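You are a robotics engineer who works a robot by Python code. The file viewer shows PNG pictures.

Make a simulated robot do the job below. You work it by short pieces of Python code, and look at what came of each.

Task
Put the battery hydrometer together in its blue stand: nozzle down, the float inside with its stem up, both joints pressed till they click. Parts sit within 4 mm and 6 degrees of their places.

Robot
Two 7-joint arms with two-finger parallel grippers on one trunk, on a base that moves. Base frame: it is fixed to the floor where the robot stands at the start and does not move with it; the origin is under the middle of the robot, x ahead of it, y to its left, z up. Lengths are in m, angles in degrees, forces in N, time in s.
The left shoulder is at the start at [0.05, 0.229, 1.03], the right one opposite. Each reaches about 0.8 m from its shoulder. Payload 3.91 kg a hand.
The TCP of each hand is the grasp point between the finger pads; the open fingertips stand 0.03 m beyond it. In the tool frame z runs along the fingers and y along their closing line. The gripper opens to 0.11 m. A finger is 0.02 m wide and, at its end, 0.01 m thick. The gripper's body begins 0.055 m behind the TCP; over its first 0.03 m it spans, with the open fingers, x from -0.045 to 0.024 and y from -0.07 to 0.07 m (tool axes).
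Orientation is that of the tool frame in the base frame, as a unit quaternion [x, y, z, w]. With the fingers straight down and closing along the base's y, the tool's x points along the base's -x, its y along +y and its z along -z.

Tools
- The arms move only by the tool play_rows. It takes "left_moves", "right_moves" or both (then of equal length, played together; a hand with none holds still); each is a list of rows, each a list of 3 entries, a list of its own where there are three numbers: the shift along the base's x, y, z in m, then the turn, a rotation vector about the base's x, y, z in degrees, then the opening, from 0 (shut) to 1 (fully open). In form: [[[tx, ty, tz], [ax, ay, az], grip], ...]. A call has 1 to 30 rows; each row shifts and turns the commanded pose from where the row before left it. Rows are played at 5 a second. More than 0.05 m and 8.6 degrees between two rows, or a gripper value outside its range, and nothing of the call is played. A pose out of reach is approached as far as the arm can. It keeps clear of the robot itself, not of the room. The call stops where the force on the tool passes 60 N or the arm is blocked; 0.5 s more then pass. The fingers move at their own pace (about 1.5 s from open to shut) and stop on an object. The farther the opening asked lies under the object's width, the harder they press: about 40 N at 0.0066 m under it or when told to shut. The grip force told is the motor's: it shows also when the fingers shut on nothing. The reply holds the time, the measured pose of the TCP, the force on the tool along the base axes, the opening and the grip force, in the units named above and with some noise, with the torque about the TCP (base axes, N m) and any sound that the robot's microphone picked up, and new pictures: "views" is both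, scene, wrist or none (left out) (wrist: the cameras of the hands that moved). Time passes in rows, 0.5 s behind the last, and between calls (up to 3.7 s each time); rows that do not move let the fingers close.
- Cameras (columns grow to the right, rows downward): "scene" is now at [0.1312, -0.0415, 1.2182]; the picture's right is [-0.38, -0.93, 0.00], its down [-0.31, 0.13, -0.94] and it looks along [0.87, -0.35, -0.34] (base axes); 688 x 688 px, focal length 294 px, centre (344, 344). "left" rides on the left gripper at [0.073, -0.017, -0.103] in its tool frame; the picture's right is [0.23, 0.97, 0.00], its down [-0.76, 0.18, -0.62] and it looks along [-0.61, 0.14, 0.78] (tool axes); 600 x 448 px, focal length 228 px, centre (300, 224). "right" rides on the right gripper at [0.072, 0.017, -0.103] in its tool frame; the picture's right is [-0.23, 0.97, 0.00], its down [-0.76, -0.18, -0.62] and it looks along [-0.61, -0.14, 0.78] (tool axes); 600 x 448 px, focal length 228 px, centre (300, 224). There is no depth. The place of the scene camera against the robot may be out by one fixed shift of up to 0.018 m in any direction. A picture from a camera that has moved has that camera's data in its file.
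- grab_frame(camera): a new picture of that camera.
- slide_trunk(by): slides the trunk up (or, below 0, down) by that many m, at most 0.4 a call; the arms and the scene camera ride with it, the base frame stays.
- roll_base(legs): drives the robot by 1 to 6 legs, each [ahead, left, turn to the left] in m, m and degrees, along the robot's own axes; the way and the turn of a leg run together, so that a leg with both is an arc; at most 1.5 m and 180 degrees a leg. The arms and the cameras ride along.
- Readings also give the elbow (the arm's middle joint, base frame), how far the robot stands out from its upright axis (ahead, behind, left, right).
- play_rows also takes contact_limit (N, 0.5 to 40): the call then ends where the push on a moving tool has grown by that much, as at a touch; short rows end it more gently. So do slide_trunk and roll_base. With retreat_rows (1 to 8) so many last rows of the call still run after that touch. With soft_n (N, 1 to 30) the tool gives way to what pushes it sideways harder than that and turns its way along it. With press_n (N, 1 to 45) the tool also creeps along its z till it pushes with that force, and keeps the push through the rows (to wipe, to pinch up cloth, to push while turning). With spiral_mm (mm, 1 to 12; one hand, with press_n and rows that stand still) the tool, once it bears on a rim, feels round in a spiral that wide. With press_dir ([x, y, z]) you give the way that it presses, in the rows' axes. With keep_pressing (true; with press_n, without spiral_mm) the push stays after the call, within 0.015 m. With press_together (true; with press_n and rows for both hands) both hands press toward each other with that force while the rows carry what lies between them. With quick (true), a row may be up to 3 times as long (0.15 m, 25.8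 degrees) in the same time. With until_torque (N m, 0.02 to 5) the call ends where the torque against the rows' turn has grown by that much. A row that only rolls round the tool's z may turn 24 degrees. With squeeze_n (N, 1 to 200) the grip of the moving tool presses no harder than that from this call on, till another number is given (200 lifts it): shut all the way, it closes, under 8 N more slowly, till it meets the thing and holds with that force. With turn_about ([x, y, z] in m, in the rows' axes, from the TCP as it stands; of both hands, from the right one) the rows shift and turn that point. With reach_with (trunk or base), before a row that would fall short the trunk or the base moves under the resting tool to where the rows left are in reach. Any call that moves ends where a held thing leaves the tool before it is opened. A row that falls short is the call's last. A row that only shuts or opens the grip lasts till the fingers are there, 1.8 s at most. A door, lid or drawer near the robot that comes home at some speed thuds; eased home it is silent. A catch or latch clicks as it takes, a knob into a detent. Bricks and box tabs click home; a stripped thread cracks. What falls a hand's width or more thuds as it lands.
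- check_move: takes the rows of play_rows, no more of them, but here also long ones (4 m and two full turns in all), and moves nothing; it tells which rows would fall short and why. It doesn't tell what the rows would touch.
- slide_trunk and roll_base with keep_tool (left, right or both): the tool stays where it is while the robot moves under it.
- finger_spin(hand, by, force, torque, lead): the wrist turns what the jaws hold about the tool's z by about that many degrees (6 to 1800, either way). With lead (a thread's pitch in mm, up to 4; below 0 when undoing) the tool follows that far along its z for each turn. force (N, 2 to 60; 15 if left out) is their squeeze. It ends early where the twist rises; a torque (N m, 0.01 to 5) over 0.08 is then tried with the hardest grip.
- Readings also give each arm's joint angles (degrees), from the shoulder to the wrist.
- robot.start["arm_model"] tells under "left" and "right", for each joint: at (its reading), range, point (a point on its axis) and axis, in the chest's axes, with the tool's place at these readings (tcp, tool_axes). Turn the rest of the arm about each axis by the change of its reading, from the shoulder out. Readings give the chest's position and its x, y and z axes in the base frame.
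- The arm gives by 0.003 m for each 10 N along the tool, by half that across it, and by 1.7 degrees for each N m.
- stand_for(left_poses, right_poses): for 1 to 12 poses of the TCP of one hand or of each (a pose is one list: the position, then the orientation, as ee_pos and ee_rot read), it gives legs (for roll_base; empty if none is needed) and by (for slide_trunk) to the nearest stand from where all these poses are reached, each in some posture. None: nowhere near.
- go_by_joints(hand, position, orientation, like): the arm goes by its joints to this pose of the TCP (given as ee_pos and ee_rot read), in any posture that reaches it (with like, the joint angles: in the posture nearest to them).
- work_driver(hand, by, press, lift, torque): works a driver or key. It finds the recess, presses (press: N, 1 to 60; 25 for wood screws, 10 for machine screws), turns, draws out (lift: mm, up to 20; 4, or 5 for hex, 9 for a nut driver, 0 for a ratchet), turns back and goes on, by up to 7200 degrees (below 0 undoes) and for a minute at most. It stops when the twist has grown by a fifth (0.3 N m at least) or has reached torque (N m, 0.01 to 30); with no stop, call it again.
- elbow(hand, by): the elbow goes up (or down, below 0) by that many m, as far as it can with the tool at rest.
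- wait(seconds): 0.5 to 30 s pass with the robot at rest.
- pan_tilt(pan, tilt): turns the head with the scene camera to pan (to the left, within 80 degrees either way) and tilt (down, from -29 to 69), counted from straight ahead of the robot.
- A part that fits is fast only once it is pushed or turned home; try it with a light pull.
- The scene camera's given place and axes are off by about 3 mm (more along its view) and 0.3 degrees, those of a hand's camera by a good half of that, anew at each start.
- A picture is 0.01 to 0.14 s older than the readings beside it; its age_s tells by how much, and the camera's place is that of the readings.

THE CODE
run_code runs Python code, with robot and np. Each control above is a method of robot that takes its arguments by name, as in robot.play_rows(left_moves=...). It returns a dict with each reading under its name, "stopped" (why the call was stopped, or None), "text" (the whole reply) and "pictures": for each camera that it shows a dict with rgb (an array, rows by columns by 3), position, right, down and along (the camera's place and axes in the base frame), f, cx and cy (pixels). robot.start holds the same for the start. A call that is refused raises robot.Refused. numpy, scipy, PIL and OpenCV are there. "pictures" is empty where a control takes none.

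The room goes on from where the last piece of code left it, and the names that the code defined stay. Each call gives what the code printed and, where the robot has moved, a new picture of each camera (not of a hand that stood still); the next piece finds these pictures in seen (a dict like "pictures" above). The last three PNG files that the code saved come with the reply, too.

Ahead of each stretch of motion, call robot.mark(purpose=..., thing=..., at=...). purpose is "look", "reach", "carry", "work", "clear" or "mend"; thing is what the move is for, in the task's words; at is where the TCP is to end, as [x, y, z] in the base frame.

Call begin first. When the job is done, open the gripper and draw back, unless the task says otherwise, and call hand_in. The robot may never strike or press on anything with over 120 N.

Request:
begin()

```text
The code runs in /workdir/runs/start0.
clock: 0.0
left_ee_pos: [0.4807, -0.0137, 1.0733]
left_ee_rot: [0.0, 1.0, 0.0, 0.0]
left_ft_force: [0.8, 0.2, -0.6]
left_ft_torque: [0.01, -0.04, 0.02]
left_gripper_width: 0.1101
left_gripper_force: 0.1
left_joint angles: [111.1, 2.7, -76.8, 60.9, -77.4, 112.0, -116.8]
left_elbow: [0.3385, 0.2246, 1.1449]
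right_ee_pos: [0.3635, -0.4087, 1.0394]
right_ee_rot: [-0.001, 1.0, -0.001, 0.0]
right_ft_force: [0.4, -0.6, -0.4]
right_ft_torque: [-0.01, -0.01, -0.01]
right_gripper_width: 0.1103
right_gripper_force: 0.1
right_joint angles: [-4.0, 119.0, 19.5, 102.6, 121.7, -96.6, 20.5]
right_elbow: [0.0826, -0.4956, 1.1866]
trunk travel left (down, up): [-0.25, 0.253]
robot x, y, heading: [0.0004, -0.0006, -0.1]
stands out: [0.526, 0.295, 0.295, 0.567]
chest position: [0.0008, -0.0002, 1.0295]
chest axes: [[1.0, 0.0, 0.0], [0.0, 1.0, 0.0], [0.0, 0.0, 1.0]]
head pan, tilt: [-22.1, 19.9]
at 0 s; pictures: scene, right, left
```

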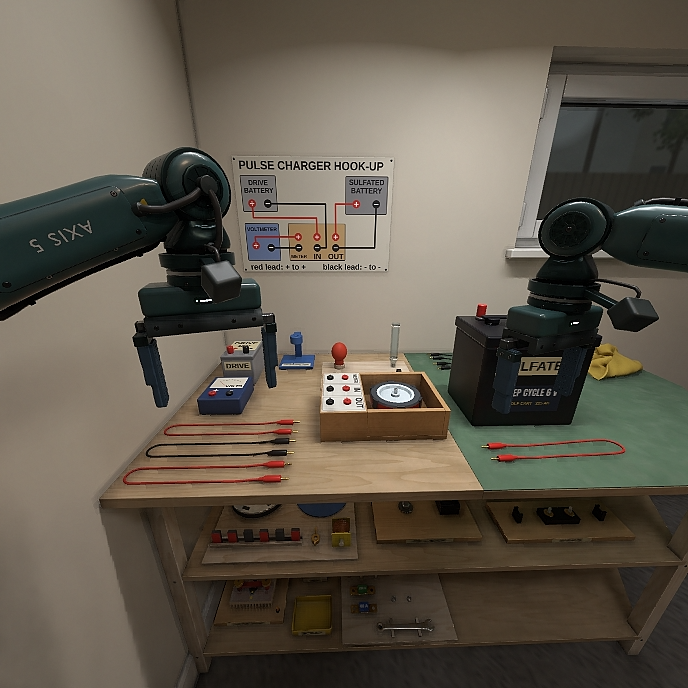

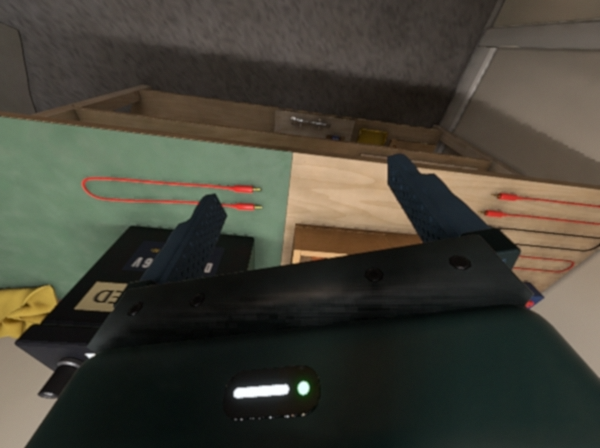

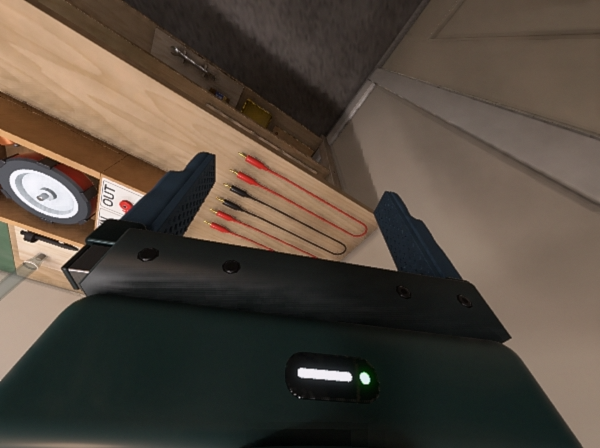

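```python
from PIL import Image
import json
st=robot.start
print(st.keys())
for k,v in st['pictures'].items():
    print(k,{a:(b if a!='rgb' else b.shape) for a,b in v.items()})
print(st['arm_model'])
def crop(p,x0,y0,x1,y1,s,name):
    im=Image.fromarray(p['rgb']).crop((x0,y0,x1,y1)).resize((int((x1-x0)*s),int((y1-y0)*s)),Image.LANCZOS); im.save(name)
crop(st['pictures']['scene'],260,310,460,420,6,'a.png')
```

```text
dict_keys(['stopped', 'text', 'clock', 'left_ee_pos', 'left_ee_rot', 'left_ft_force', 'left_ft_torque', 'left_gripper_width', 'left_gripper_force', 'left_joint angles', 'left_elbow', 'right_ee_pos', 'right_ee_rot', 'right_ft_force', 'right_ft_torque', 'right_gripper_width', 'right_gripper_force', 'right_joint angles', 'right_elbow', 'trunk travel left (down, up)', 'robot x, y, heading', 'stands out', 'chest position', 'chest axes', 'head pan, tilt', 'pictures', 'arm_model'])
scene {'position': array([ 0.1312, -0.0415,  1.2182]), 'right': array([-0.3769, -0.9262,  0.    ]), 'down': array([-0.3147,  0.1281, -0.9405]), 'along': array([ 0.8711, -0.3545, -0.3398]), 'f': 293.7, 'cx': 344.0, 'cy': 344.0, 'age_s': 0.036, 'rgb': (688, 688, 3)}
right {'position': array([ 0.2907, -0.393 ,  1.1428]), 'right': array([0.2262, 0.9741, 0.0019]), 'down': array([ 0.7616, -0.1781,  0.6231]), 'along': array([ 0.6072, -0.1395, -0.7822]), 'f': 227.8, 'cx': 300.0, 'cy': 224.0, 'age_s': 0.036, 'rgb': (448, 600, 3)}
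left {'position': array([ 0.4077, -0.0315,  1.1751]), 'right': array([-2.283e-01,  9.736e-01,  4.000e-04]), 'down': array([0.7617, 0.1783, 0.6229]), 'along': array([ 0.6064,  0.1425, -0.7822]), 'f': 227.8, 'cx': 300.0, 'cy': 224.0, 'age_s': 0.036, 'rgb': (448, 600, 3)}
{'left': {'at': [111.09, 2.65, -76.77, 60.91, -77.42, 112.04, -116.8], 'range': [[-66.0, 170.0], [-23.0, 147.0], [-147.0, 147.0], [2.0, 144.0], [-164.0, 164.0], [-115.0, 115.0], [-172.0, 172.0]], 'point': [[0.05, 0.1646, 0.0], [0.05, 0.229, 0.0], [0.1367, 0.2333, 0.0334], [0.3381, 0.2239, 0.116], [0.3949, 0.1547, 0.1561], [0.4802, -0.014, 0.2327], [0.4802, -0.014, 0.1777]], 'axis': [[0.0, -1.0, 0.0], [-0.3598, 0.0, 0.933], [-0.932, -0.0463, -0.3594], [0.3602, -0.2287, -0.9044], [-0.4179, 0.8272, -0.3756], [0.8925, 0.4511, 0.0005], [-0.0006, 0.0001, 1.0]], 'slides': [False, False, False, False, False, False, False], 'tcp': [0.4803, -0.014, 0.0427], 'tool_axes': [[-1.0, -0.0002, -0.0006], [-0.0002, 1.0, -0.0001], [0.0006, -0.0001, -1.0]]}, 'right': {'at': [-3.97, 119.05, 19.49, 102.63, 121.71, -96.55, 20.55], 'range': [[-66.0, 170.0], [-23.0, 147.0], [-147.0, 147.0], [2.0, 144.0], [-164.0, 164.0], [-115.0, 115.0], [-172.0, 172.0]], 'point': [[0.05, -0.1646, 0.0], [0.05, -0.229, 0.0], [0.0531, -0.3103, 0.045], [0.0796, -0.4968, 0.1547], [0.1738, -0.4796, 0.1761], [0.3635, -0.4084, 0.1994], [0.3635, -0.4084, 0.1444]], 'axis': [[0.0, -1.0, 0.0], [-0.9976, 0.0, 0.0692], [0.0336, -0.8742, 0.4843], [-0.2757, 0.4577, 0.8453], [0.9301, 0.3491, 0.1143], [0.3515, -0.9362, -0.0003], [0.0001, 0.0003, -1.0]], 'slides': [False, False, False, False, False, False, False], 'tcp': [0.3635, -0.4083, 0.0094], 'tool_axes': [[-1.0, -0.0005, -0.0001], [-0.0005, 1.0, 0.0003], [0.0001, 0.0003, -1.0]]}}
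at 0 s; pictures: a.png
```

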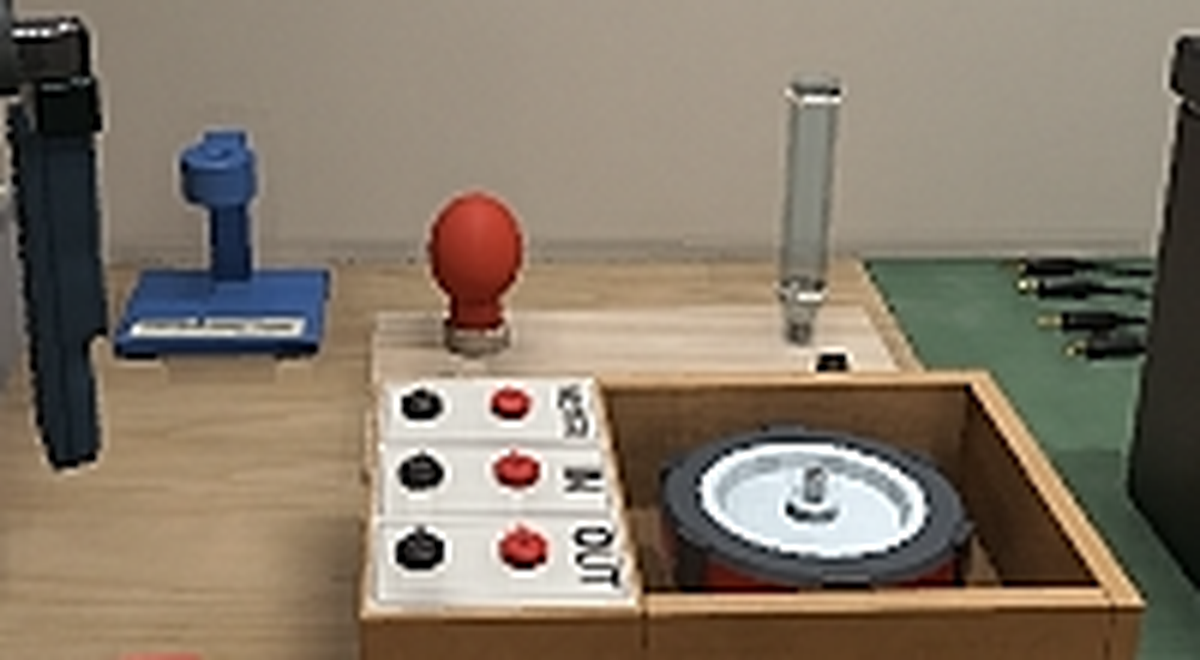

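```python
from scipy.spatial.transform import Rotation as R
def ray(p,u,v):
    d=np.array(p['along'])+np.array(p['right'])*(u-p['cx'])/p['f']+np.array(p['down'])*(v-p['cy'])/p['f']
    return np.array(p['position']),d/np.linalg.norm(d)
def tri(*obs):
    A=np.zeros((3,3));b=np.zeros(3);rs=[]
    for p,u,v in obs:
        o,d=ray(p,u,v);M=np.eye(3)-np.outer(d,d);A+=M;b+=M@o;rs.append((o,M))
    x=np.linalg.solve(A,b)
    return x,[round(float(np.linalg.norm(M@(x-o))),4) for o,M in rs]
def onz(p,u,v,z):
    o,d=ray(p,u,v);return o+d*(z-o[2])/d[2]
def proj(p,X):
    d=np.array(X)-p['position'];z=d@p['along']
    return np.array([p['cx']+p['f']*(d@p['right'])/z,p['cy']+p['f']*(d@p['down'])/z])
np.set_printoptions(precision=4,suppress=True)
S=st['pictures']['scene'];Rr=st['pictures']['right'];L=st['pictures']['left']
print(tri((S,482,446),(Rr,262,208)))
print(tri((S,492,459),(Rr,261,189)))
print(tri((S,483,490),(Rr,292,153)))
print(tri((S,291,462),(L,229,171)), tri((S,287,478),(L,240,154)))
print(tri((S,395,390),(L,45,195)))
crop(S,100,310,688,520,2.5,'a.png')
crop(L,0,100,300,330,4,'b.png')
```

```text
(array([ 0.5053, -0.5151,  0.7951]), [0.0023, 0.0023])
(array([ 0.4683, -0.5044,  0.7933]), [0.0019, 0.0019])
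(array([ 0.4239, -0.4373,  0.7798]), [0.0013, 0.0013])
(array([ 0.6171, -0.1195,  0.7882]), [0.0034, 0.0034]) (array([ 0.5815, -0.1031,  0.7849]), [0.0039, 0.0039])
(array([ 0.709 , -0.4166,  0.841 ]), [0.006, 0.006])
at 0 s; pictures: a.png, b.png
```

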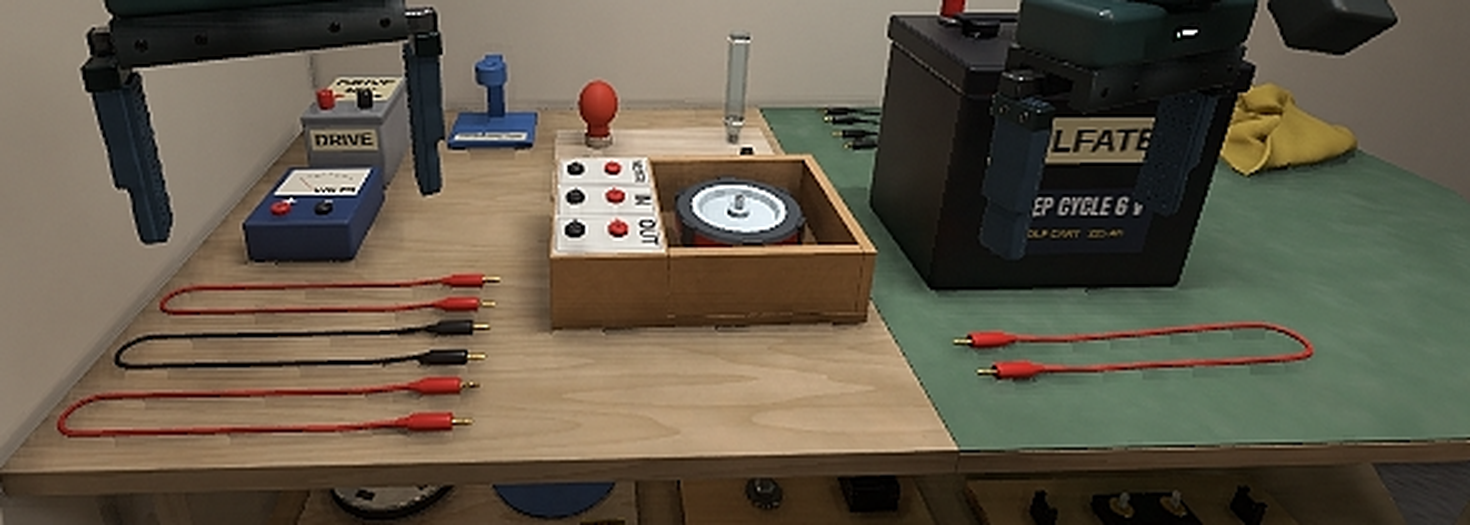

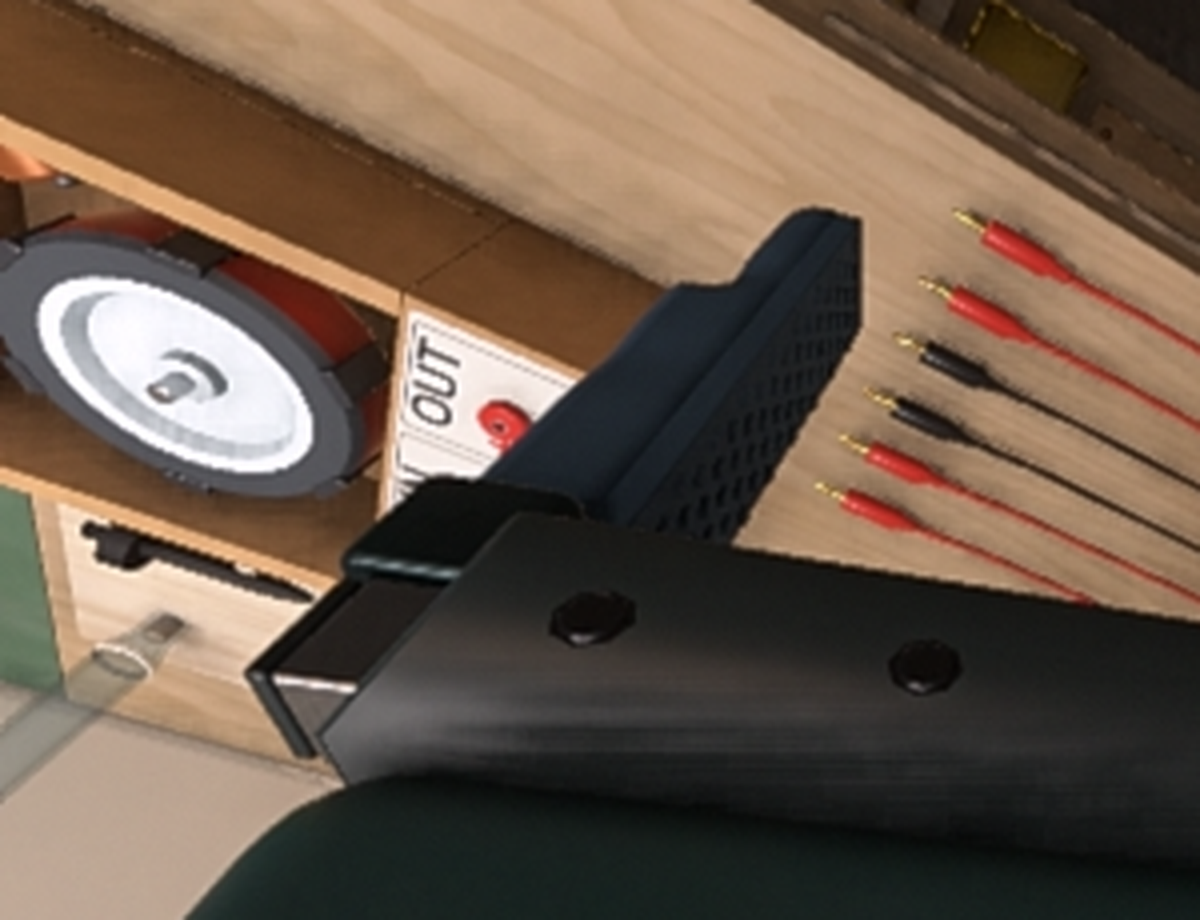

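```python
zt=0.783
for n,(u,v) in dict(FL=(99,500),Fmid=(483,490),FR=(687,485),backL=(280,354),backmid=(404,353),standFL=(279,368),standFR=(313,368),standBR=(315,357),bulb=(339,368),tube=(393,367),boxFL=(320,441),boxFR=(447,438),batFL=(472,425),batFR=(573,424),batBL=(448,395),drive=(222,385),volt=(198,414)).items():
    print(n,onz(S,u,v,zt))
print(tri((S,393,366),(L,43,256)))
print(tri((S,398,369),(L,29,237)))
print(st['text'])
```

```text
FL [0.6592 0.2106 0.783 ]
Fmid [ 0.4203 -0.4346  0.783 ]
FR [ 0.2851 -0.7975  0.783 ]
backL [ 1.2344 -0.2151  0.783 ]
backmid [ 1.0573 -0.6788  0.783 ]
standFL [ 1.1013 -0.1867  0.783 ]
standFR [ 1.0558 -0.2987  0.783 ]
standBR [ 1.1517 -0.3352  0.783 ]
bulb [ 1.0209 -0.3844  0.783 ]
tube [ 0.956  -0.5667  0.783 ]
boxFL [ 0.6651 -0.1997  0.783 ]
boxFR [ 0.5646 -0.475   0.783 ]
batFL [ 0.5816 -0.5665  0.783 ]
batFR [ 0.4901 -0.8022  0.783 ]
batBL [ 0.722  -0.6126  0.783 ]
drive [1.04  0.003 0.783]
volt [0.8901 0.0638 0.783 ]
(array([ 0.974 , -0.5761,  0.7736]), [0.0043, 0.0043])
(array([ 0.8465, -0.5129,  0.8251]), [0.0062, 0.0062])
clock: 0.0
left_ee_pos: [0.4807, -0.0137, 1.0733]
left_ee_rot: [0.0, 1.0, 0.0, 0.0]
left_ft_force: [0.8, 0.2, -0.6]
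left_ft_torque: [0.01, -0.04, 0.02]
left_gripper_width: 0.1101
left_gripper_force: 0.1
left_joint angles: [111.1, 2.7, -76.8, 60.9, -77.4, 112.0, -116.8]
left_elbow: [0.3385, 0.2246, 1.1449]
right_ee_pos: [0.3635, -0.4087, 1.0394]
right_ee_rot: [-0.001, 1.0, -0.001, 0.0]
right_ft_force: [0.4, -0.6, -0.4]
right_ft_torque: [-0.01, -0.01, -0.01]
right_gripper_width: 0.1103
right_gripper_force: 0.1
right_joint angles: [-4.0, 119.0, 19.5, 102.6, 121.7, -96.6, 20.5]
right_elbow: [0.0826, -0.4956, 1.1866]
trunk travel left (down, up): [-0.25, 0.253]
robot x, y, heading: [0.0004, -0.0006, -0.1]
stands out: [0.526, 0.295, 0.295, 0.567]
chest position: [0.0008, -0.0002, 1.0295]
chest axes: [[1.0, 0.0, 0.0], [0.0, 1.0, 0.0], [0.0, 0.0, 1.0]]
head pan, tilt: [-22.1, 19.9]
at 0 s; pictures: none, as the robot has not moved
```

```python
robot.mark(purpose="look",thing="floor between base and bench",at=[0.4807,-0.0137,1.0733])
r=robot.pan_tilt(pan=-10,tilt=62)
print(r['text'])
S1=r['pictures']['scene']
crop(S1,0,0,688,688,1.6,'a.png')
```

```text
clock: 1.5
left_ee_pos: [0.4807, -0.0137, 1.0733]
left_ee_rot: [0.0, 1.0, 0.0, 0.0]
left_ft_force: [-0.3, -0.4, -0.4]
left_ft_torque: [-0.03, 0.05, 0.02]
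left_gripper_width: 0.1101
left_gripper_force: 0.1
left_joint angles: [111.1, 2.7, -76.8, 60.9, -77.4, 112.0, -116.8]
left_elbow: [0.3385, 0.2246, 1.1449]
right_ee_pos: [0.3635, -0.4087, 1.0394]
right_ee_rot: [-0.001, 1.0, -0.001, 0.0]
right_ft_force: [0.1, 0.0, 0.4]
right_ft_torque: [0.02, 0.02, -0.01]
right_gripper_width: 0.1103
right_gripper_force: 0.1
right_joint angles: [-4.0, 119.0, 19.5, 102.6, 121.7, -96.6, 20.5]
right_elbow: [0.0826, -0.4956, 1.1866]
trunk travel left (down, up): [-0.25, 0.253]
robot x, y, heading: [0.0004, -0.0006, -0.1]
stands out: [0.526, 0.295, 0.295, 0.567]
chest position: [0.0008, -0.0002, 1.0295]
chest axes: [[1.0, 0.0, 0.0], [0.0, 1.0, 0.0], [0.0, 0.0, 1.0]]
head pan, tilt: [-10.0, 62.0]
at 1 s; pictures: scene, a.png
```

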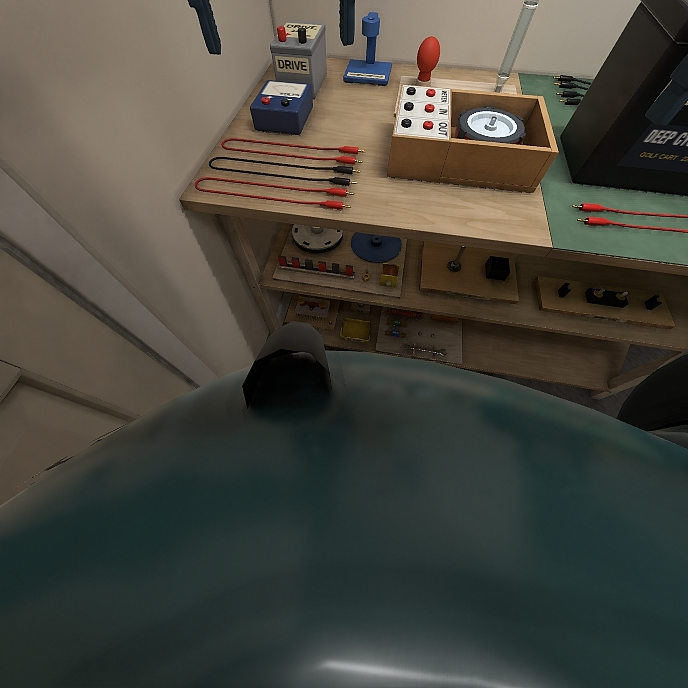

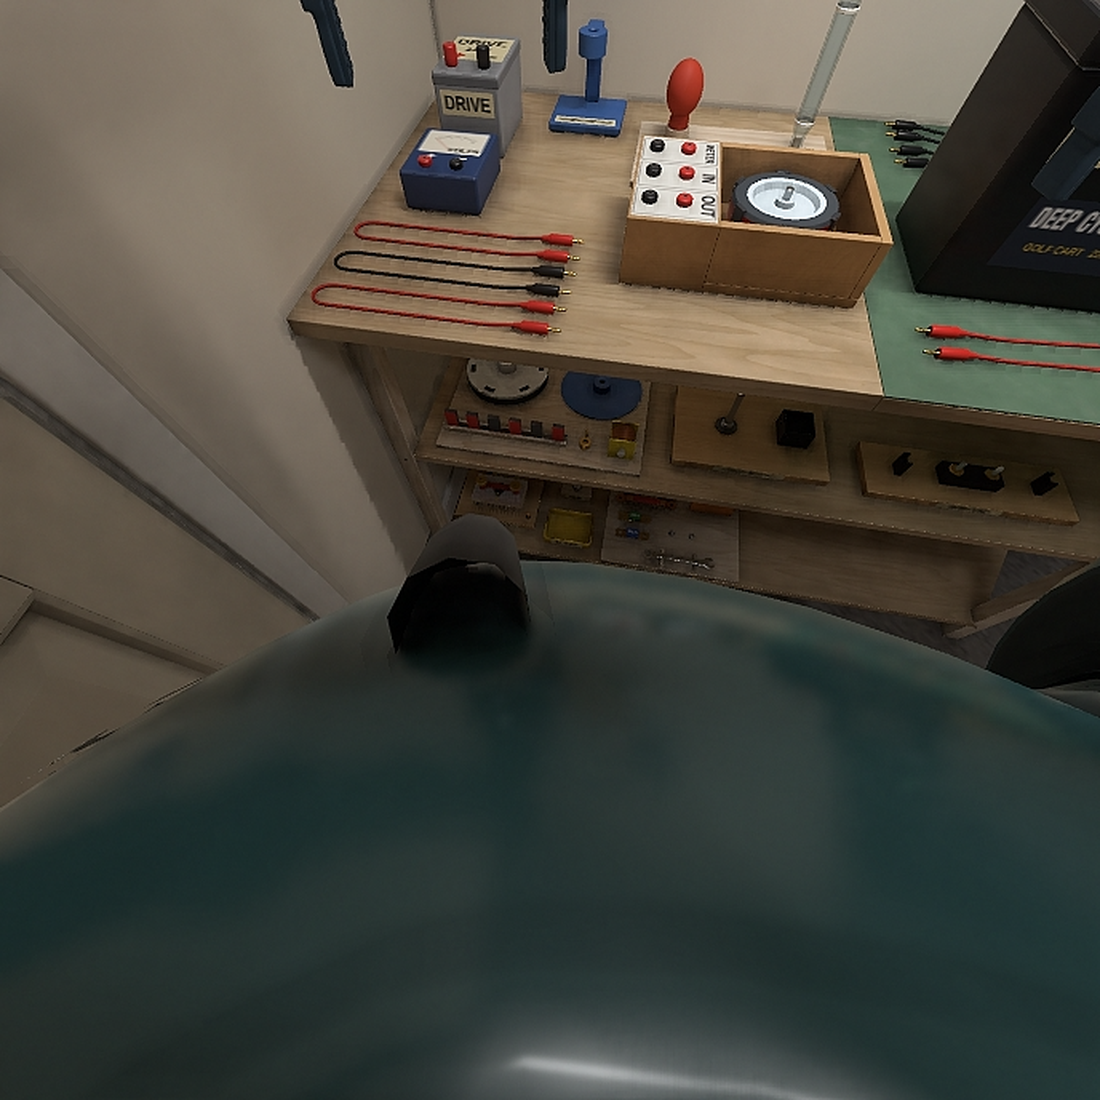

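```python
th=np.radians(-20.4)
U=np.array([np.cos(th),np.sin(th),0]);W=np.array([-np.sin(th),np.cos(th),0]);Z=np.array([0,0,1.])
def B(u,w,z): return u*U+w*W+z*Z
def toB(X): X=np.array(X);return np.array([X@U,X@W,X[2]])
def frame(z,y):
    z=np.array(z,float);z/=np.linalg.norm(z);y=np.array(y,float);y-=z*(y@z);y/=np.linalg.norm(y)
    return R.from_matrix(np.c_[np.cross(y,z),y,z])
def pose(p,Rr): return [float(a) for a in p]+[float(a) for a in Rr.as_quat()]
for name,p,Rt in [('down1.0',B(1.0,-0.15,0.81),frame(-Z,W)),('down1.1',B(1.1,-0.15,0.81),frame(-Z,W)),('down1.15',B(1.15,-0.15,0.81),frame(-Z,W)),('hor1.12',B(1.12,0.14,0.95),frame(U,W)),('hor1.2',B(1.2,0.14,0.95),frame(U,W)),('45',B(1.12,0.14,0.95),frame(U-Z,W)),('down stand',B(1.12,0.14,1.05),frame(-Z,W))]:
    for h in ('left','right'):
        try:
            r=robot.stand_for(**{h+'_poses':[pose(p,Rt)]})
            print(name,h,{k:v for k,v in r.items() if k in('legs','by')}, r['text'][:200])
        except Exception as e: print(name,h,e)
```

```text
down1.0 left {'legs': [[0.225, -0.225, 0.0], [0.0, 0.0, -90.0]], 'by': 0.0} legs: [[0.225, -0.225, 0.0], [0.0, 0.0, -90.0]]
by: 0.0
down1.0 right {'legs': [[0.3, -0.075, 0.0], [0.0, 0.0, 30.0]], 'by': 0.0} legs: [[0.3, -0.075, 0.0], [0.0, 0.0, 30.0]]
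by: 0.0
down1.1 left {'legs': [[0.225, -0.3, 0.0], [0.0, 0.0, -90.0]], 'by': 0.0} legs: [[0.225, -0.3, 0.0], [0.0, 0.0, -90.0]]
by: 0.0
down1.1 right {'legs': [[0.225, -0.3, 0.0], [0.0, 0.0, 60.0]], 'by': 0.0} legs: [[0.225, -0.3, 0.0], [0.0, 0.0, 60.0]]
by: 0.0
down1.15 left {'legs': None, 'by': None} legs: None
by: None
down1.15 right {'legs': None, 'by': None} legs: None
by: None
hor1.12 left {'legs': [[0.3, 0.0, 0.0], [0.0, 0.0, -60.0]], 'by': 0.0} legs: [[0.3, 0.0, 0.0], [0.0, 0.0, -60.0]]
by: 0.0
hor1.12 right {'legs': [[0.3, 0.0, 0.0], [0.0, 0.0, 30.0]], 'by': 0.0} legs: [[0.3, 0.0, 0.0], [0.0, 0.0, 30.0]]
by: 0.0
hor1.2 left {'legs': [[0.3, -0.075, 0.0], [0.0, 0.0, -90.0]], 'by': 0.0} legs: [[0.3, -0.075, 0.0], [0.0, 0.0, -90.0]]
by: 0.0
hor1.2 right {'legs': [[0.3, -0.075, 0.0], [0.0, 0.0, 60.0]], 'by': 0.0} legs: [[0.3, -0.075, 0.0], [0.0, 0.0, 60.0]]
by: 0.0
45 left {'legs': [[0.3, -0.075, 0.0], [0.0, 0.0, -60.0]], 'by': 0.0} legs: [[0.3, -0.075, 0.0], [0.0, 0.0, -60.0]]
by: 0.0
45 right {'legs': [[0.3, 0.0, 0.0], [0.0, 0.0, 60.0]], 'by': 0.0} legs: [[0.3, 0.0, 0.0], [0.0, 0.0, 60.0]]
by: 0.0
down stand left {'legs': None, 'by': None} legs: None
by: None
down stand right {'legs': None, 'by': None} legs: None
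by: None
at 1 s; pictures: scene
```

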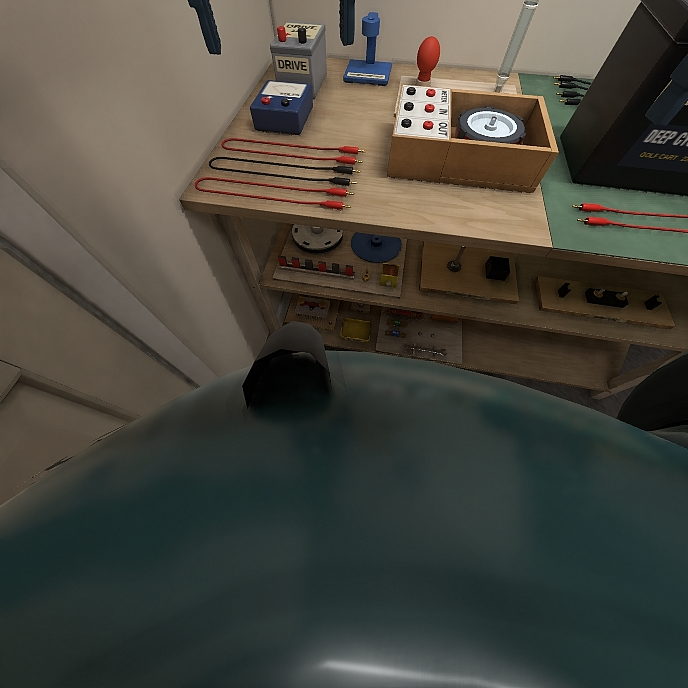

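```python
import time
t0=time.time()
out=set()
for h in ('left','right'):
  for w in (-0.2,-0.1,0.0,0.14):
    for u,Rt,z in ((1.05,frame(-Z,W),0.81),(1.12,frame(-Z,W),0.81),(1.22,frame(U,W),0.95),(1.3,frame(U,W),0.95)):
        r=robot.stand_for(**{h+'_poses':[pose(B(u,w,z),Rt)]})
        if r['legs']:
            l=np.array(r['legs']).sum(0);b=toB([l[0],l[1],0])
            print(h,u,w,'->',b[:2].round(3),'head rel',l[2]+20.4,r['by'])
        else: print(h,u,w,r['legs'])
print(time.time()-t0)
```

```text
left 1.05 -0.2 -> [ 0.315 -0.203] head rel -69.6 0.0
left 1.12 -0.2 -> [ 0.315 -0.203] head rel -69.6 0.0
left 1.22 -0.2 -> [ 0.315 -0.203] head rel -69.6 0.0
left 1.3 -0.2 -> [ 0.315 -0.203] head rel -69.6 -0.1
left 1.05 -0.1 -> [ 0.315 -0.203] head rel -69.6 0.0
left 1.12 -0.1 -> [ 0.315 -0.203] head rel -69.6 0.0
left 1.22 -0.1 -> [ 0.315 -0.203] head rel -69.6 0.0
left 1.3 -0.1 -> [ 0.315 -0.203] head rel -69.6 -0.1
left 1.05 0.0 -> [0.307 0.034] head rel -69.6 0.0
left 1.12 0.0 None
left 1.22 0.0 -> [0.307 0.034] head rel -69.6 -0.1
left 1.3 0.0 -> [0.307 0.034] head rel -69.6 -0.1
left 1.05 0.14 -> [0.307 0.034] head rel -69.6 0.0
left 1.12 0.14 None
left 1.22 0.14 -> [0.307 0.034] head rel -69.6 -0.1
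left 1.3 0.14 -> [0.307 0.034] head rel -69.6 -0.1
right 1.05 -0.2 -> [ 0.315 -0.203] head rel 80.4 0.0
right 1.12 -0.2 -> [ 0.315 -0.203] head rel 80.4 0.0
right 1.22 -0.2 -> [ 0.315 -0.203] head rel 80.4 0.0
right 1.3 -0.2 -> [ 0.315 -0.203] head rel 80.4 -0.1
right 1.05 -0.1 -> [0.307 0.034] head rel 50.4 0.0
right 1.12 -0.1 -> [ 0.315 -0.203] head rel 80.4 0.0
right 1.22 -0.1 -> [0.307 0.034] head rel 50.4 -0.1
right 1.3 -0.1 -> [ 0.315 -0.203] head rel 80.4 -0.1
right 1.05 0.0 -> [0.307 0.034] head rel 80.4 0.0
right 1.12 0.0 None
right 1.22 0.0 -> [0.307 0.034] head rel 80.4 -0.1
right 1.3 0.0 -> [0.307 0.034] head rel 80.4 -0.1
right 1.05 0.14 -> [0.307 0.034] head rel 80.4 0.0
right 1.12 0.14 None
right 1.22 0.14 -> [0.307 0.034] head rel 80.4 -0.1
right 1.3 0.14 -> [0.307 0.034] head rel 80.4 -0.1
6.497474670410156
at 1 s; pictures: scene
```

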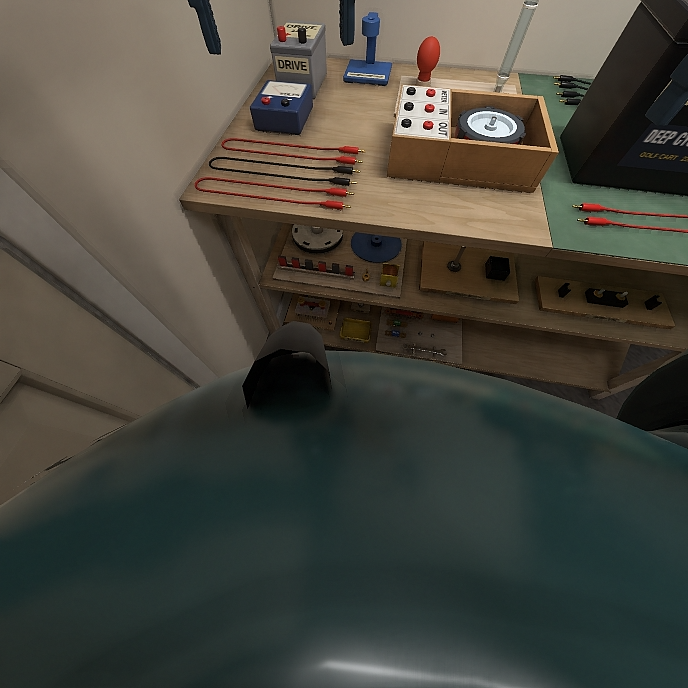

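```python
robot.mark(purpose="look",thing="free room to the right of the robot",at=[0.3635,-0.4087,1.0394])
r=robot.pan_tilt(pan=-78,tilt=20)
S2=r['pictures']['scene']
print(S2['position'])
for X in [(-0.232,-0.428,1.19),(-0.078,-0.677,1.04),(-0.078,-0.677,0.0)]: print(proj(S2,X))
```

```text
[ 0.0521 -0.1077  1.2181]
[750.8994 272.9383]
[473.0648 337.1815]
[423.0011 654.3995]
at 3 s; pictures: scene
```

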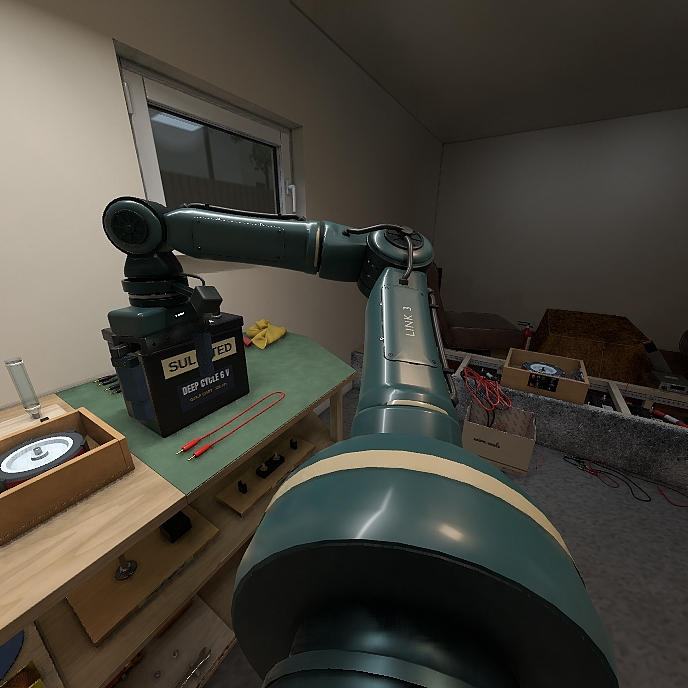

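```python
d=B(0.29,-0.13,0)[:2];t=np.radians(-75.4)
V=np.array([[np.sin(t)/t,-(1-np.cos(t))/t],[(1-np.cos(t))/t,np.sin(t)/t]])
v=np.linalg.solve(V,d);print(d,v)
lh=d+np.array([[np.cos(t),-np.sin(t)],[np.sin(t),np.cos(t)]])@np.array([0.4807,-0.0137])
robot.mark(purpose="reach",thing="hydrometer parts at the back of the bench",at=[float(lh[0]),float(lh[1]),1.073])
r=robot.roll_base(legs=[[float(v[0]),float(v[1]),-75.4]])
print(r['text'])
r=robot.pan_tilt(pan=62,tilt=26)
print(r['text'])
S3=r['pictures']['scene']
```

```text
[ 0.2265 -0.2229] [ 0.3395 -0.0408]
clock: 7.0
left_ee_pos: [0.3338, -0.6896, 1.0725]
left_ee_rot: [0.61, 0.792, 0.0, 0.0]
left_ft_force: [0.6, -0.5, 0.0]
left_ft_torque: [0.01, -0.01, 0.01]
left_gripper_width: 0.1101
left_gripper_force: 0.1
left_joint angles: [111.1, 2.6, -76.8, 60.9, -77.4, 112.0, -116.8]
left_elbow: [0.5304, -0.4925, 1.1445]
right_ee_pos: [-0.0765, -0.6765, 1.0382]
right_ee_rot: [0.61, 0.793, 0.0, 0.0]
right_ft_force: [0.1, 0.9, -0.6]
right_ft_torque: [-0.02, 0.02, -0.01]
right_gripper_width: 0.1103
right_gripper_force: 0.0
right_joint angles: [-4.0, 119.0, 19.5, 102.6, 121.7, -96.6, 20.5]
right_elbow: [-0.2348, -0.4273, 1.1873]
trunk travel left (down, up): [-0.25, 0.253]
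robot x, y, heading: [0.2232, -0.2217, -75.1]
stands out: [0.526, 0.295, 0.295, 0.567]
chest position: [0.224, -0.2218, 1.0297]
chest axes: [[0.2564, -0.9666, 0.0002], [0.9666, 0.2564, -0.0001], [0.0, 0.0002, 1.0]]
head pan, tilt: [-78.0, 19.9]
cut short: leg 1
clock: 9.7
left_ee_pos: [0.3336, -0.69, 1.0723]
left_ee_rot: [0.61, 0.793, 0.0, 0.0]
left_ft_force: [-0.2, 0.3, -0.4]
left_ft_torque: [0.04, 0.0, 0.05]
left_gripper_width: 0.1101
left_gripper_force: 0.0
left_joint angles: [111.1, 2.6, -76.8, 60.9, -77.4, 112.0, -116.8]
left_elbow: [0.5304, -0.4925, 1.1445]
right_ee_pos: [-0.0767, -0.6768, 1.038]
right_ee_rot: [0.61, 0.793, 0.0, 0.0]
right_ft_force: [0.2, -0.6, 0.0]
right_ft_torque: [-0.01, 0.01, 0.01]
right_gripper_width: 0.1103
right_gripper_force: 0.2
right_joint angles: [-4.0, 119.0, 19.5, 102.6, 121.7, -96.6, 20.5]
right_elbow: [-0.2348, -0.4273, 1.1873]
trunk travel left (down, up): [-0.25, 0.253]
robot x, y, heading: [0.2232, -0.2219, -75.2]
stands out: [0.526, 0.295, 0.295, 0.567]
chest position: [0.224, -0.2221, 1.0297]
chest axes: [[0.2561, -0.9666, 0.0], [0.9666, 0.2561, 0.0], [0.0, 0.0, 1.0]]
head pan, tilt: [61.9, 25.9]
at 10 s; pictures: scene, right, left
```

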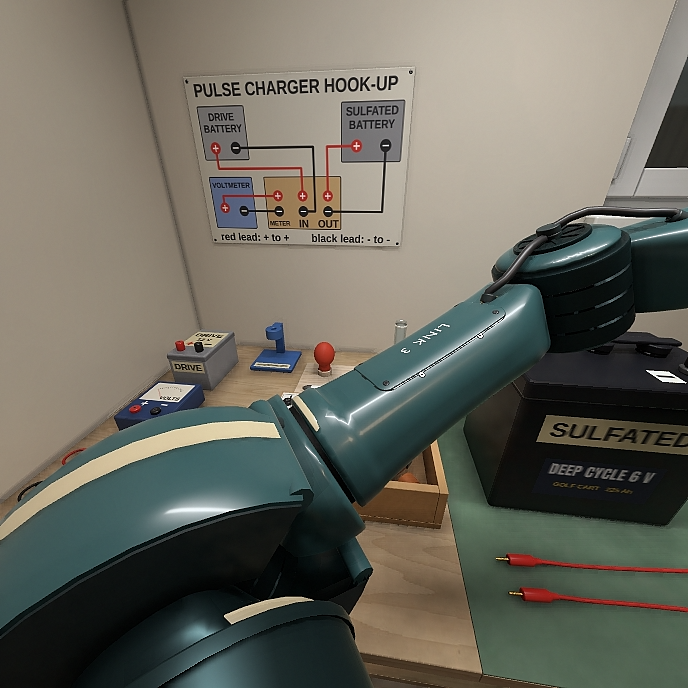

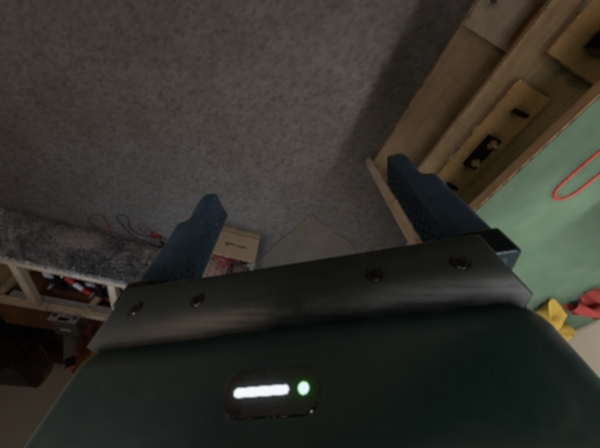

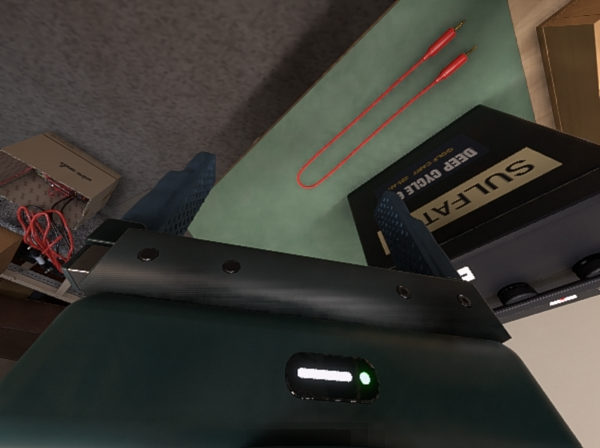

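```python
print(r['stopped'])
crop(S3,235,305,425,405,7,'a.png')
crop(S1,330,0,560,110,6,'b.png')
crop(S2,0,340,120,460,6,'c.png')
```

```text
None
at 10 s; pictures: a.png, b.png, c.png
```

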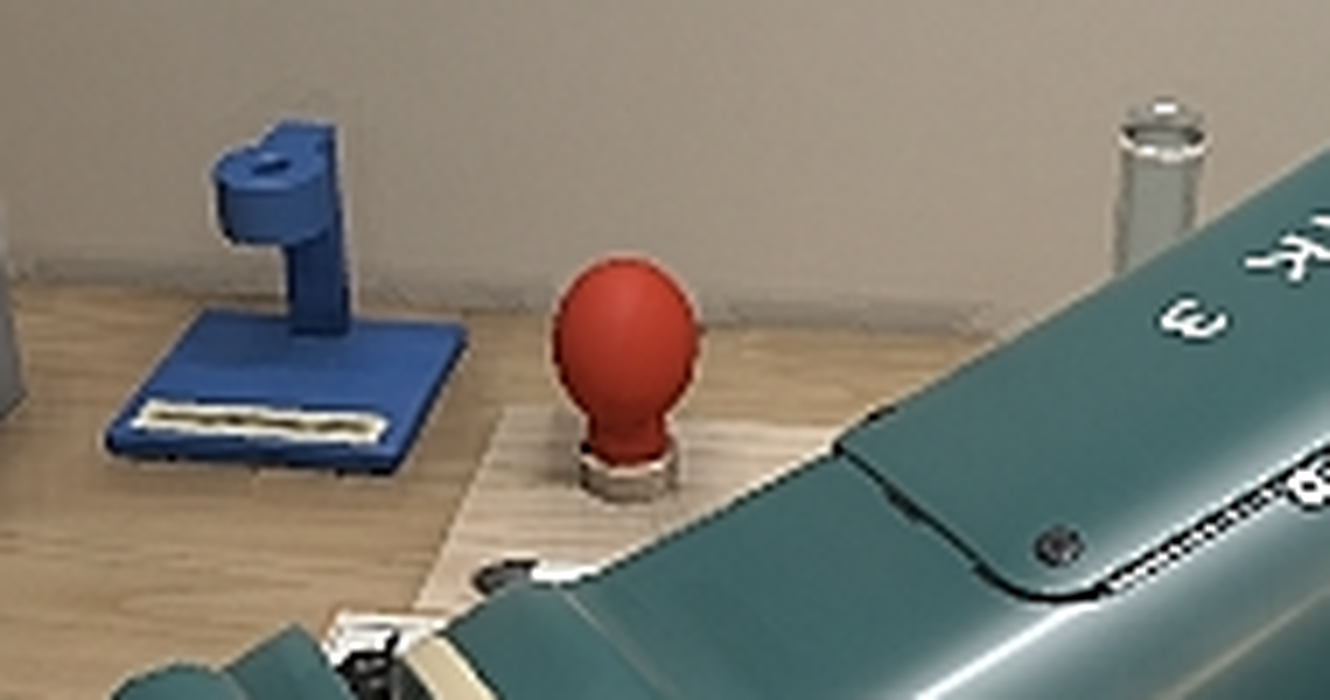

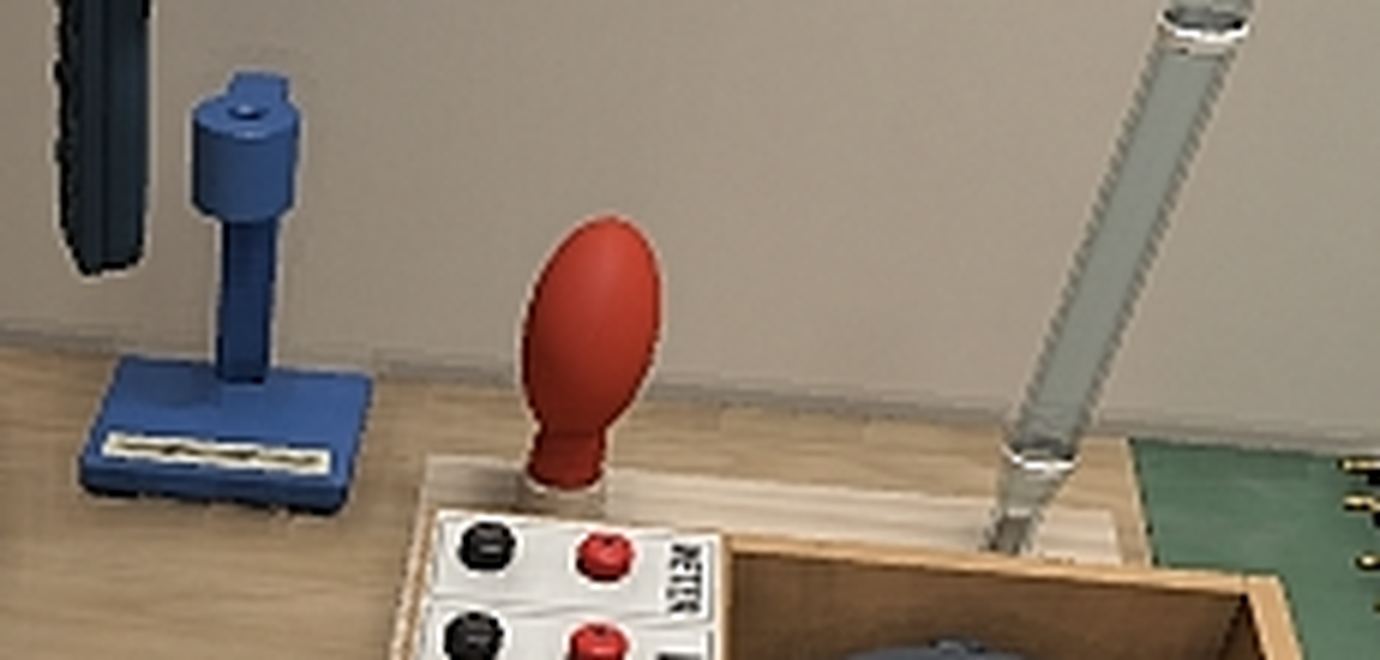

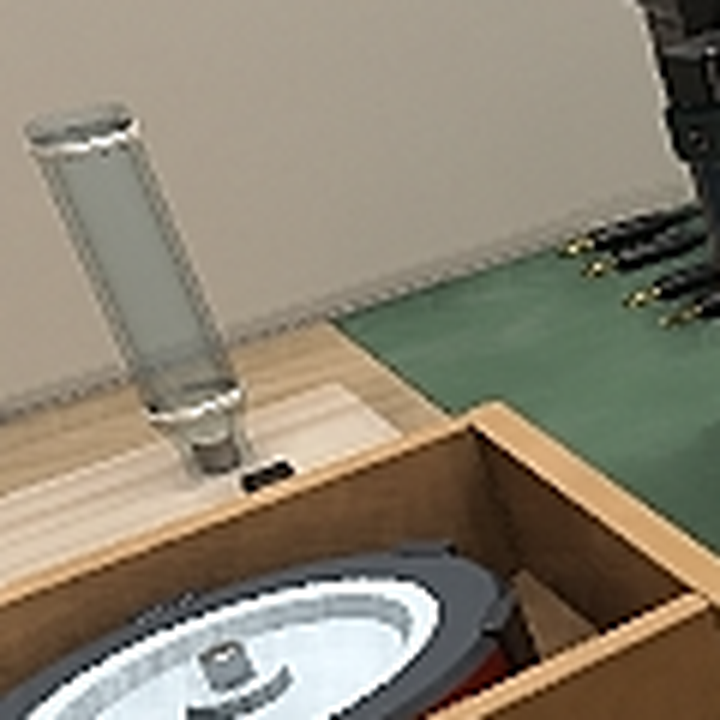

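```python
def c3(x,y): return (S3,235+x/7,305+y/7)
def c0(x,y): return (S,260+x/6,310+y/6)
def c1(x,y): return (S1,330+x/6,y/6)
def c2(x,y): return (S2,x/6,340+y/6)
def cL(x,y): return (L,x/4,100+y/4)
def T(n,*o):
    x,e=tri(*o);print(n,toB(x),e);return x
T('stand hole',c3(270,163),c0(215,152),c1(246,111))
T('stand FL',c3(105,440),c0(115,345),c1(80,465))
T('stand FR',c3(400,455),c0(318,340),c1(345,487))
T('stand BR',c3(467,325),c0(330,270),c1(372,377))
T('bulb centre',c3(626,342),c0(476,247),c1(592,330))
T('tube top',c3(1163,125),c0(815,85),c2(80,122))
T('tray BL',c3(505,407),c0(377,313),c1(428,455))
T('tube bottom',c0(798,338),c2(215,465),cL(172,622))
T('cup top',c0(831,358),c2(268,470),cL(115,555))
for z in (0.79,0.80,0.81):
    print(z,'cup',toB(onz(*cL(115,545),z)),'tip',toB(onz(*cL(315,598),z)),'float end',toB(onz(*c3(480,578),z)))
for n,uv in dict(boxBR=(980,372),boxBL=(380,378),boxFR=(1142,598),boxFL=(362,610)).items():
    print(n,[toB(onz(*c0(*uv),z)) for z in (0.85,0.865)])
T('boxBR',c0(980,372),c2(500,403))
T('boxFR',(S,448,409),(S3,447,492))
T('bat top FL',(S,497,352),(S3,522,380))
T('bat bot FL',(S,472,425),(S3,490,505))
T('drive top FR',(S,251,357),(S3,204,358))
```

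```text
stand hole [1.1348 0.1471 0.8896] [0.0008, 0.0027, 0.0031]
stand FL [1.0751 0.204  0.7929] [0.0009, 0.002, 0.0023]
stand FR [1.0835 0.0871 0.7901] [0.0008, 0.0025, 0.0026]
stand BR [1.1881 0.0867 0.7929] [0.0014, 0.0016, 0.0025]
bulb centre [ 1.0777 -0.006   0.8493] [0.001, 0.0028, 0.0031]
tube top [ 1.0715 -0.1965  0.9489] [0.0031, 0.0026, 0.0056]
tray BL [1.1257 0.0545 0.789 ] [0.0018, 0.0021, 0.0032]
tube bottom [ 1.1186 -0.2034  0.7719] [0.0022, 0.0043, 0.0062]
cup top [ 1.0103 -0.2013  0.8079] [0.0036, 0.0062, 0.0076]
0.79 cup [ 1.0164 -0.208   0.79  ] tip [ 1.0031 -0.1119  0.79  ] float end [1.0048 0.0358 0.79  ]
0.8 cup [ 1.0003 -0.1997  0.8   ] tip [ 0.9872 -0.1061  0.8   ] float end [0.9905 0.0316 0.8   ]
0.81 cup [ 0.9841 -0.1913  0.81  ] tip [ 0.9714 -0.1003  0.81  ] float end [0.9763 0.0274 0.81  ]
boxBR [array([ 0.9086, -0.2483,  0.85  ]), array([ 0.8772, -0.2379,  0.865 ])]
boxBL [array([0.9107, 0.0432, 0.85  ]), array([0.8792, 0.0417, 0.865 ])]
boxFR [array([ 0.7085, -0.253 ,  0.85  ]), array([ 0.6852, -0.2424,  0.865 ])]
boxFL [array([0.7093, 0.0428, 0.85  ]), array([0.686 , 0.0413, 0.865 ])]
boxBR [ 0.9749 -0.2704  0.8196] [0.0012, 0.0012]
boxFR [ 0.6896 -0.2404  0.8634] [0.0013, 0.0013]
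bat top FL [ 0.811  -0.3765  0.9576] [0.0185, 0.0185]
bat bot FL [ 0.7346 -0.3244  0.7886] [0.0004, 0.0004]
drive top FR [0.9774 0.2656 0.8742] [0.0012, 0.0012]
at 10 s; pictures: none, as the robot has not moved
```

```python
import cv2
def overlay(p,box,s,segs,name,pts=()):
    x0,y0,x1,y1=box
    im=np.array(Image.fromarray(p['rgb']).crop(box).resize((int((x1-x0)*s),int((y1-y0)*s)),Image.BICUBIC))
    f=lambda X:tuple(int(round(a)) for a in (proj(p,X)-[x0,y0])*s)
    for sg in segs:
        col=(255,255,0)
        if isinstance(sg,tuple): sg,col=sg
        for a,b in zip(sg[:-1],sg[1:]): cv2.line(im,f(a),f(b),col,1,cv2.LINE_AA)
    for X in pts: cv2.drawMarker(im,f(X),(0,255,255),cv2.MARKER_CROSS,10,1)
    Image.fromarray(im).save(name)
def toolpts(pos,quat,P): return np.array(pos)+R.from_quat(quat).apply(P)
segs=[]
for z in (-0.055,-0.085,-0.115):
    segs.append(toolpts(st['left_ee_pos'],st['left_ee_rot'],[[-0.045,-0.07,z],[0.024,-0.07,z],[0.024,0.07,z],[-0.045,0.07,z],[-0.045,-0.07,z]]))
for y in(-0.055,0.055):
    segs.append(toolpts(st['left_ee_pos'],st['left_ee_rot'],[[-0.01,y,0.03],[0.01,y,0.03],[0.01,y,0],[-0.01,y,0],[-0.01,y,0.03]]))
overlay(S,(110,140,310,420),4,segs,'a.png',[toolpts(st['left_ee_pos'],st['left_ee_rot'],[0.073,-0.017,-0.103])])
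crop(S,480,190,688,430,4,'b.png')
crop(S2,80,190,260,430,4,'c.png')
```

```text
at 10 s; pictures: a.png, b.png, c.png
```

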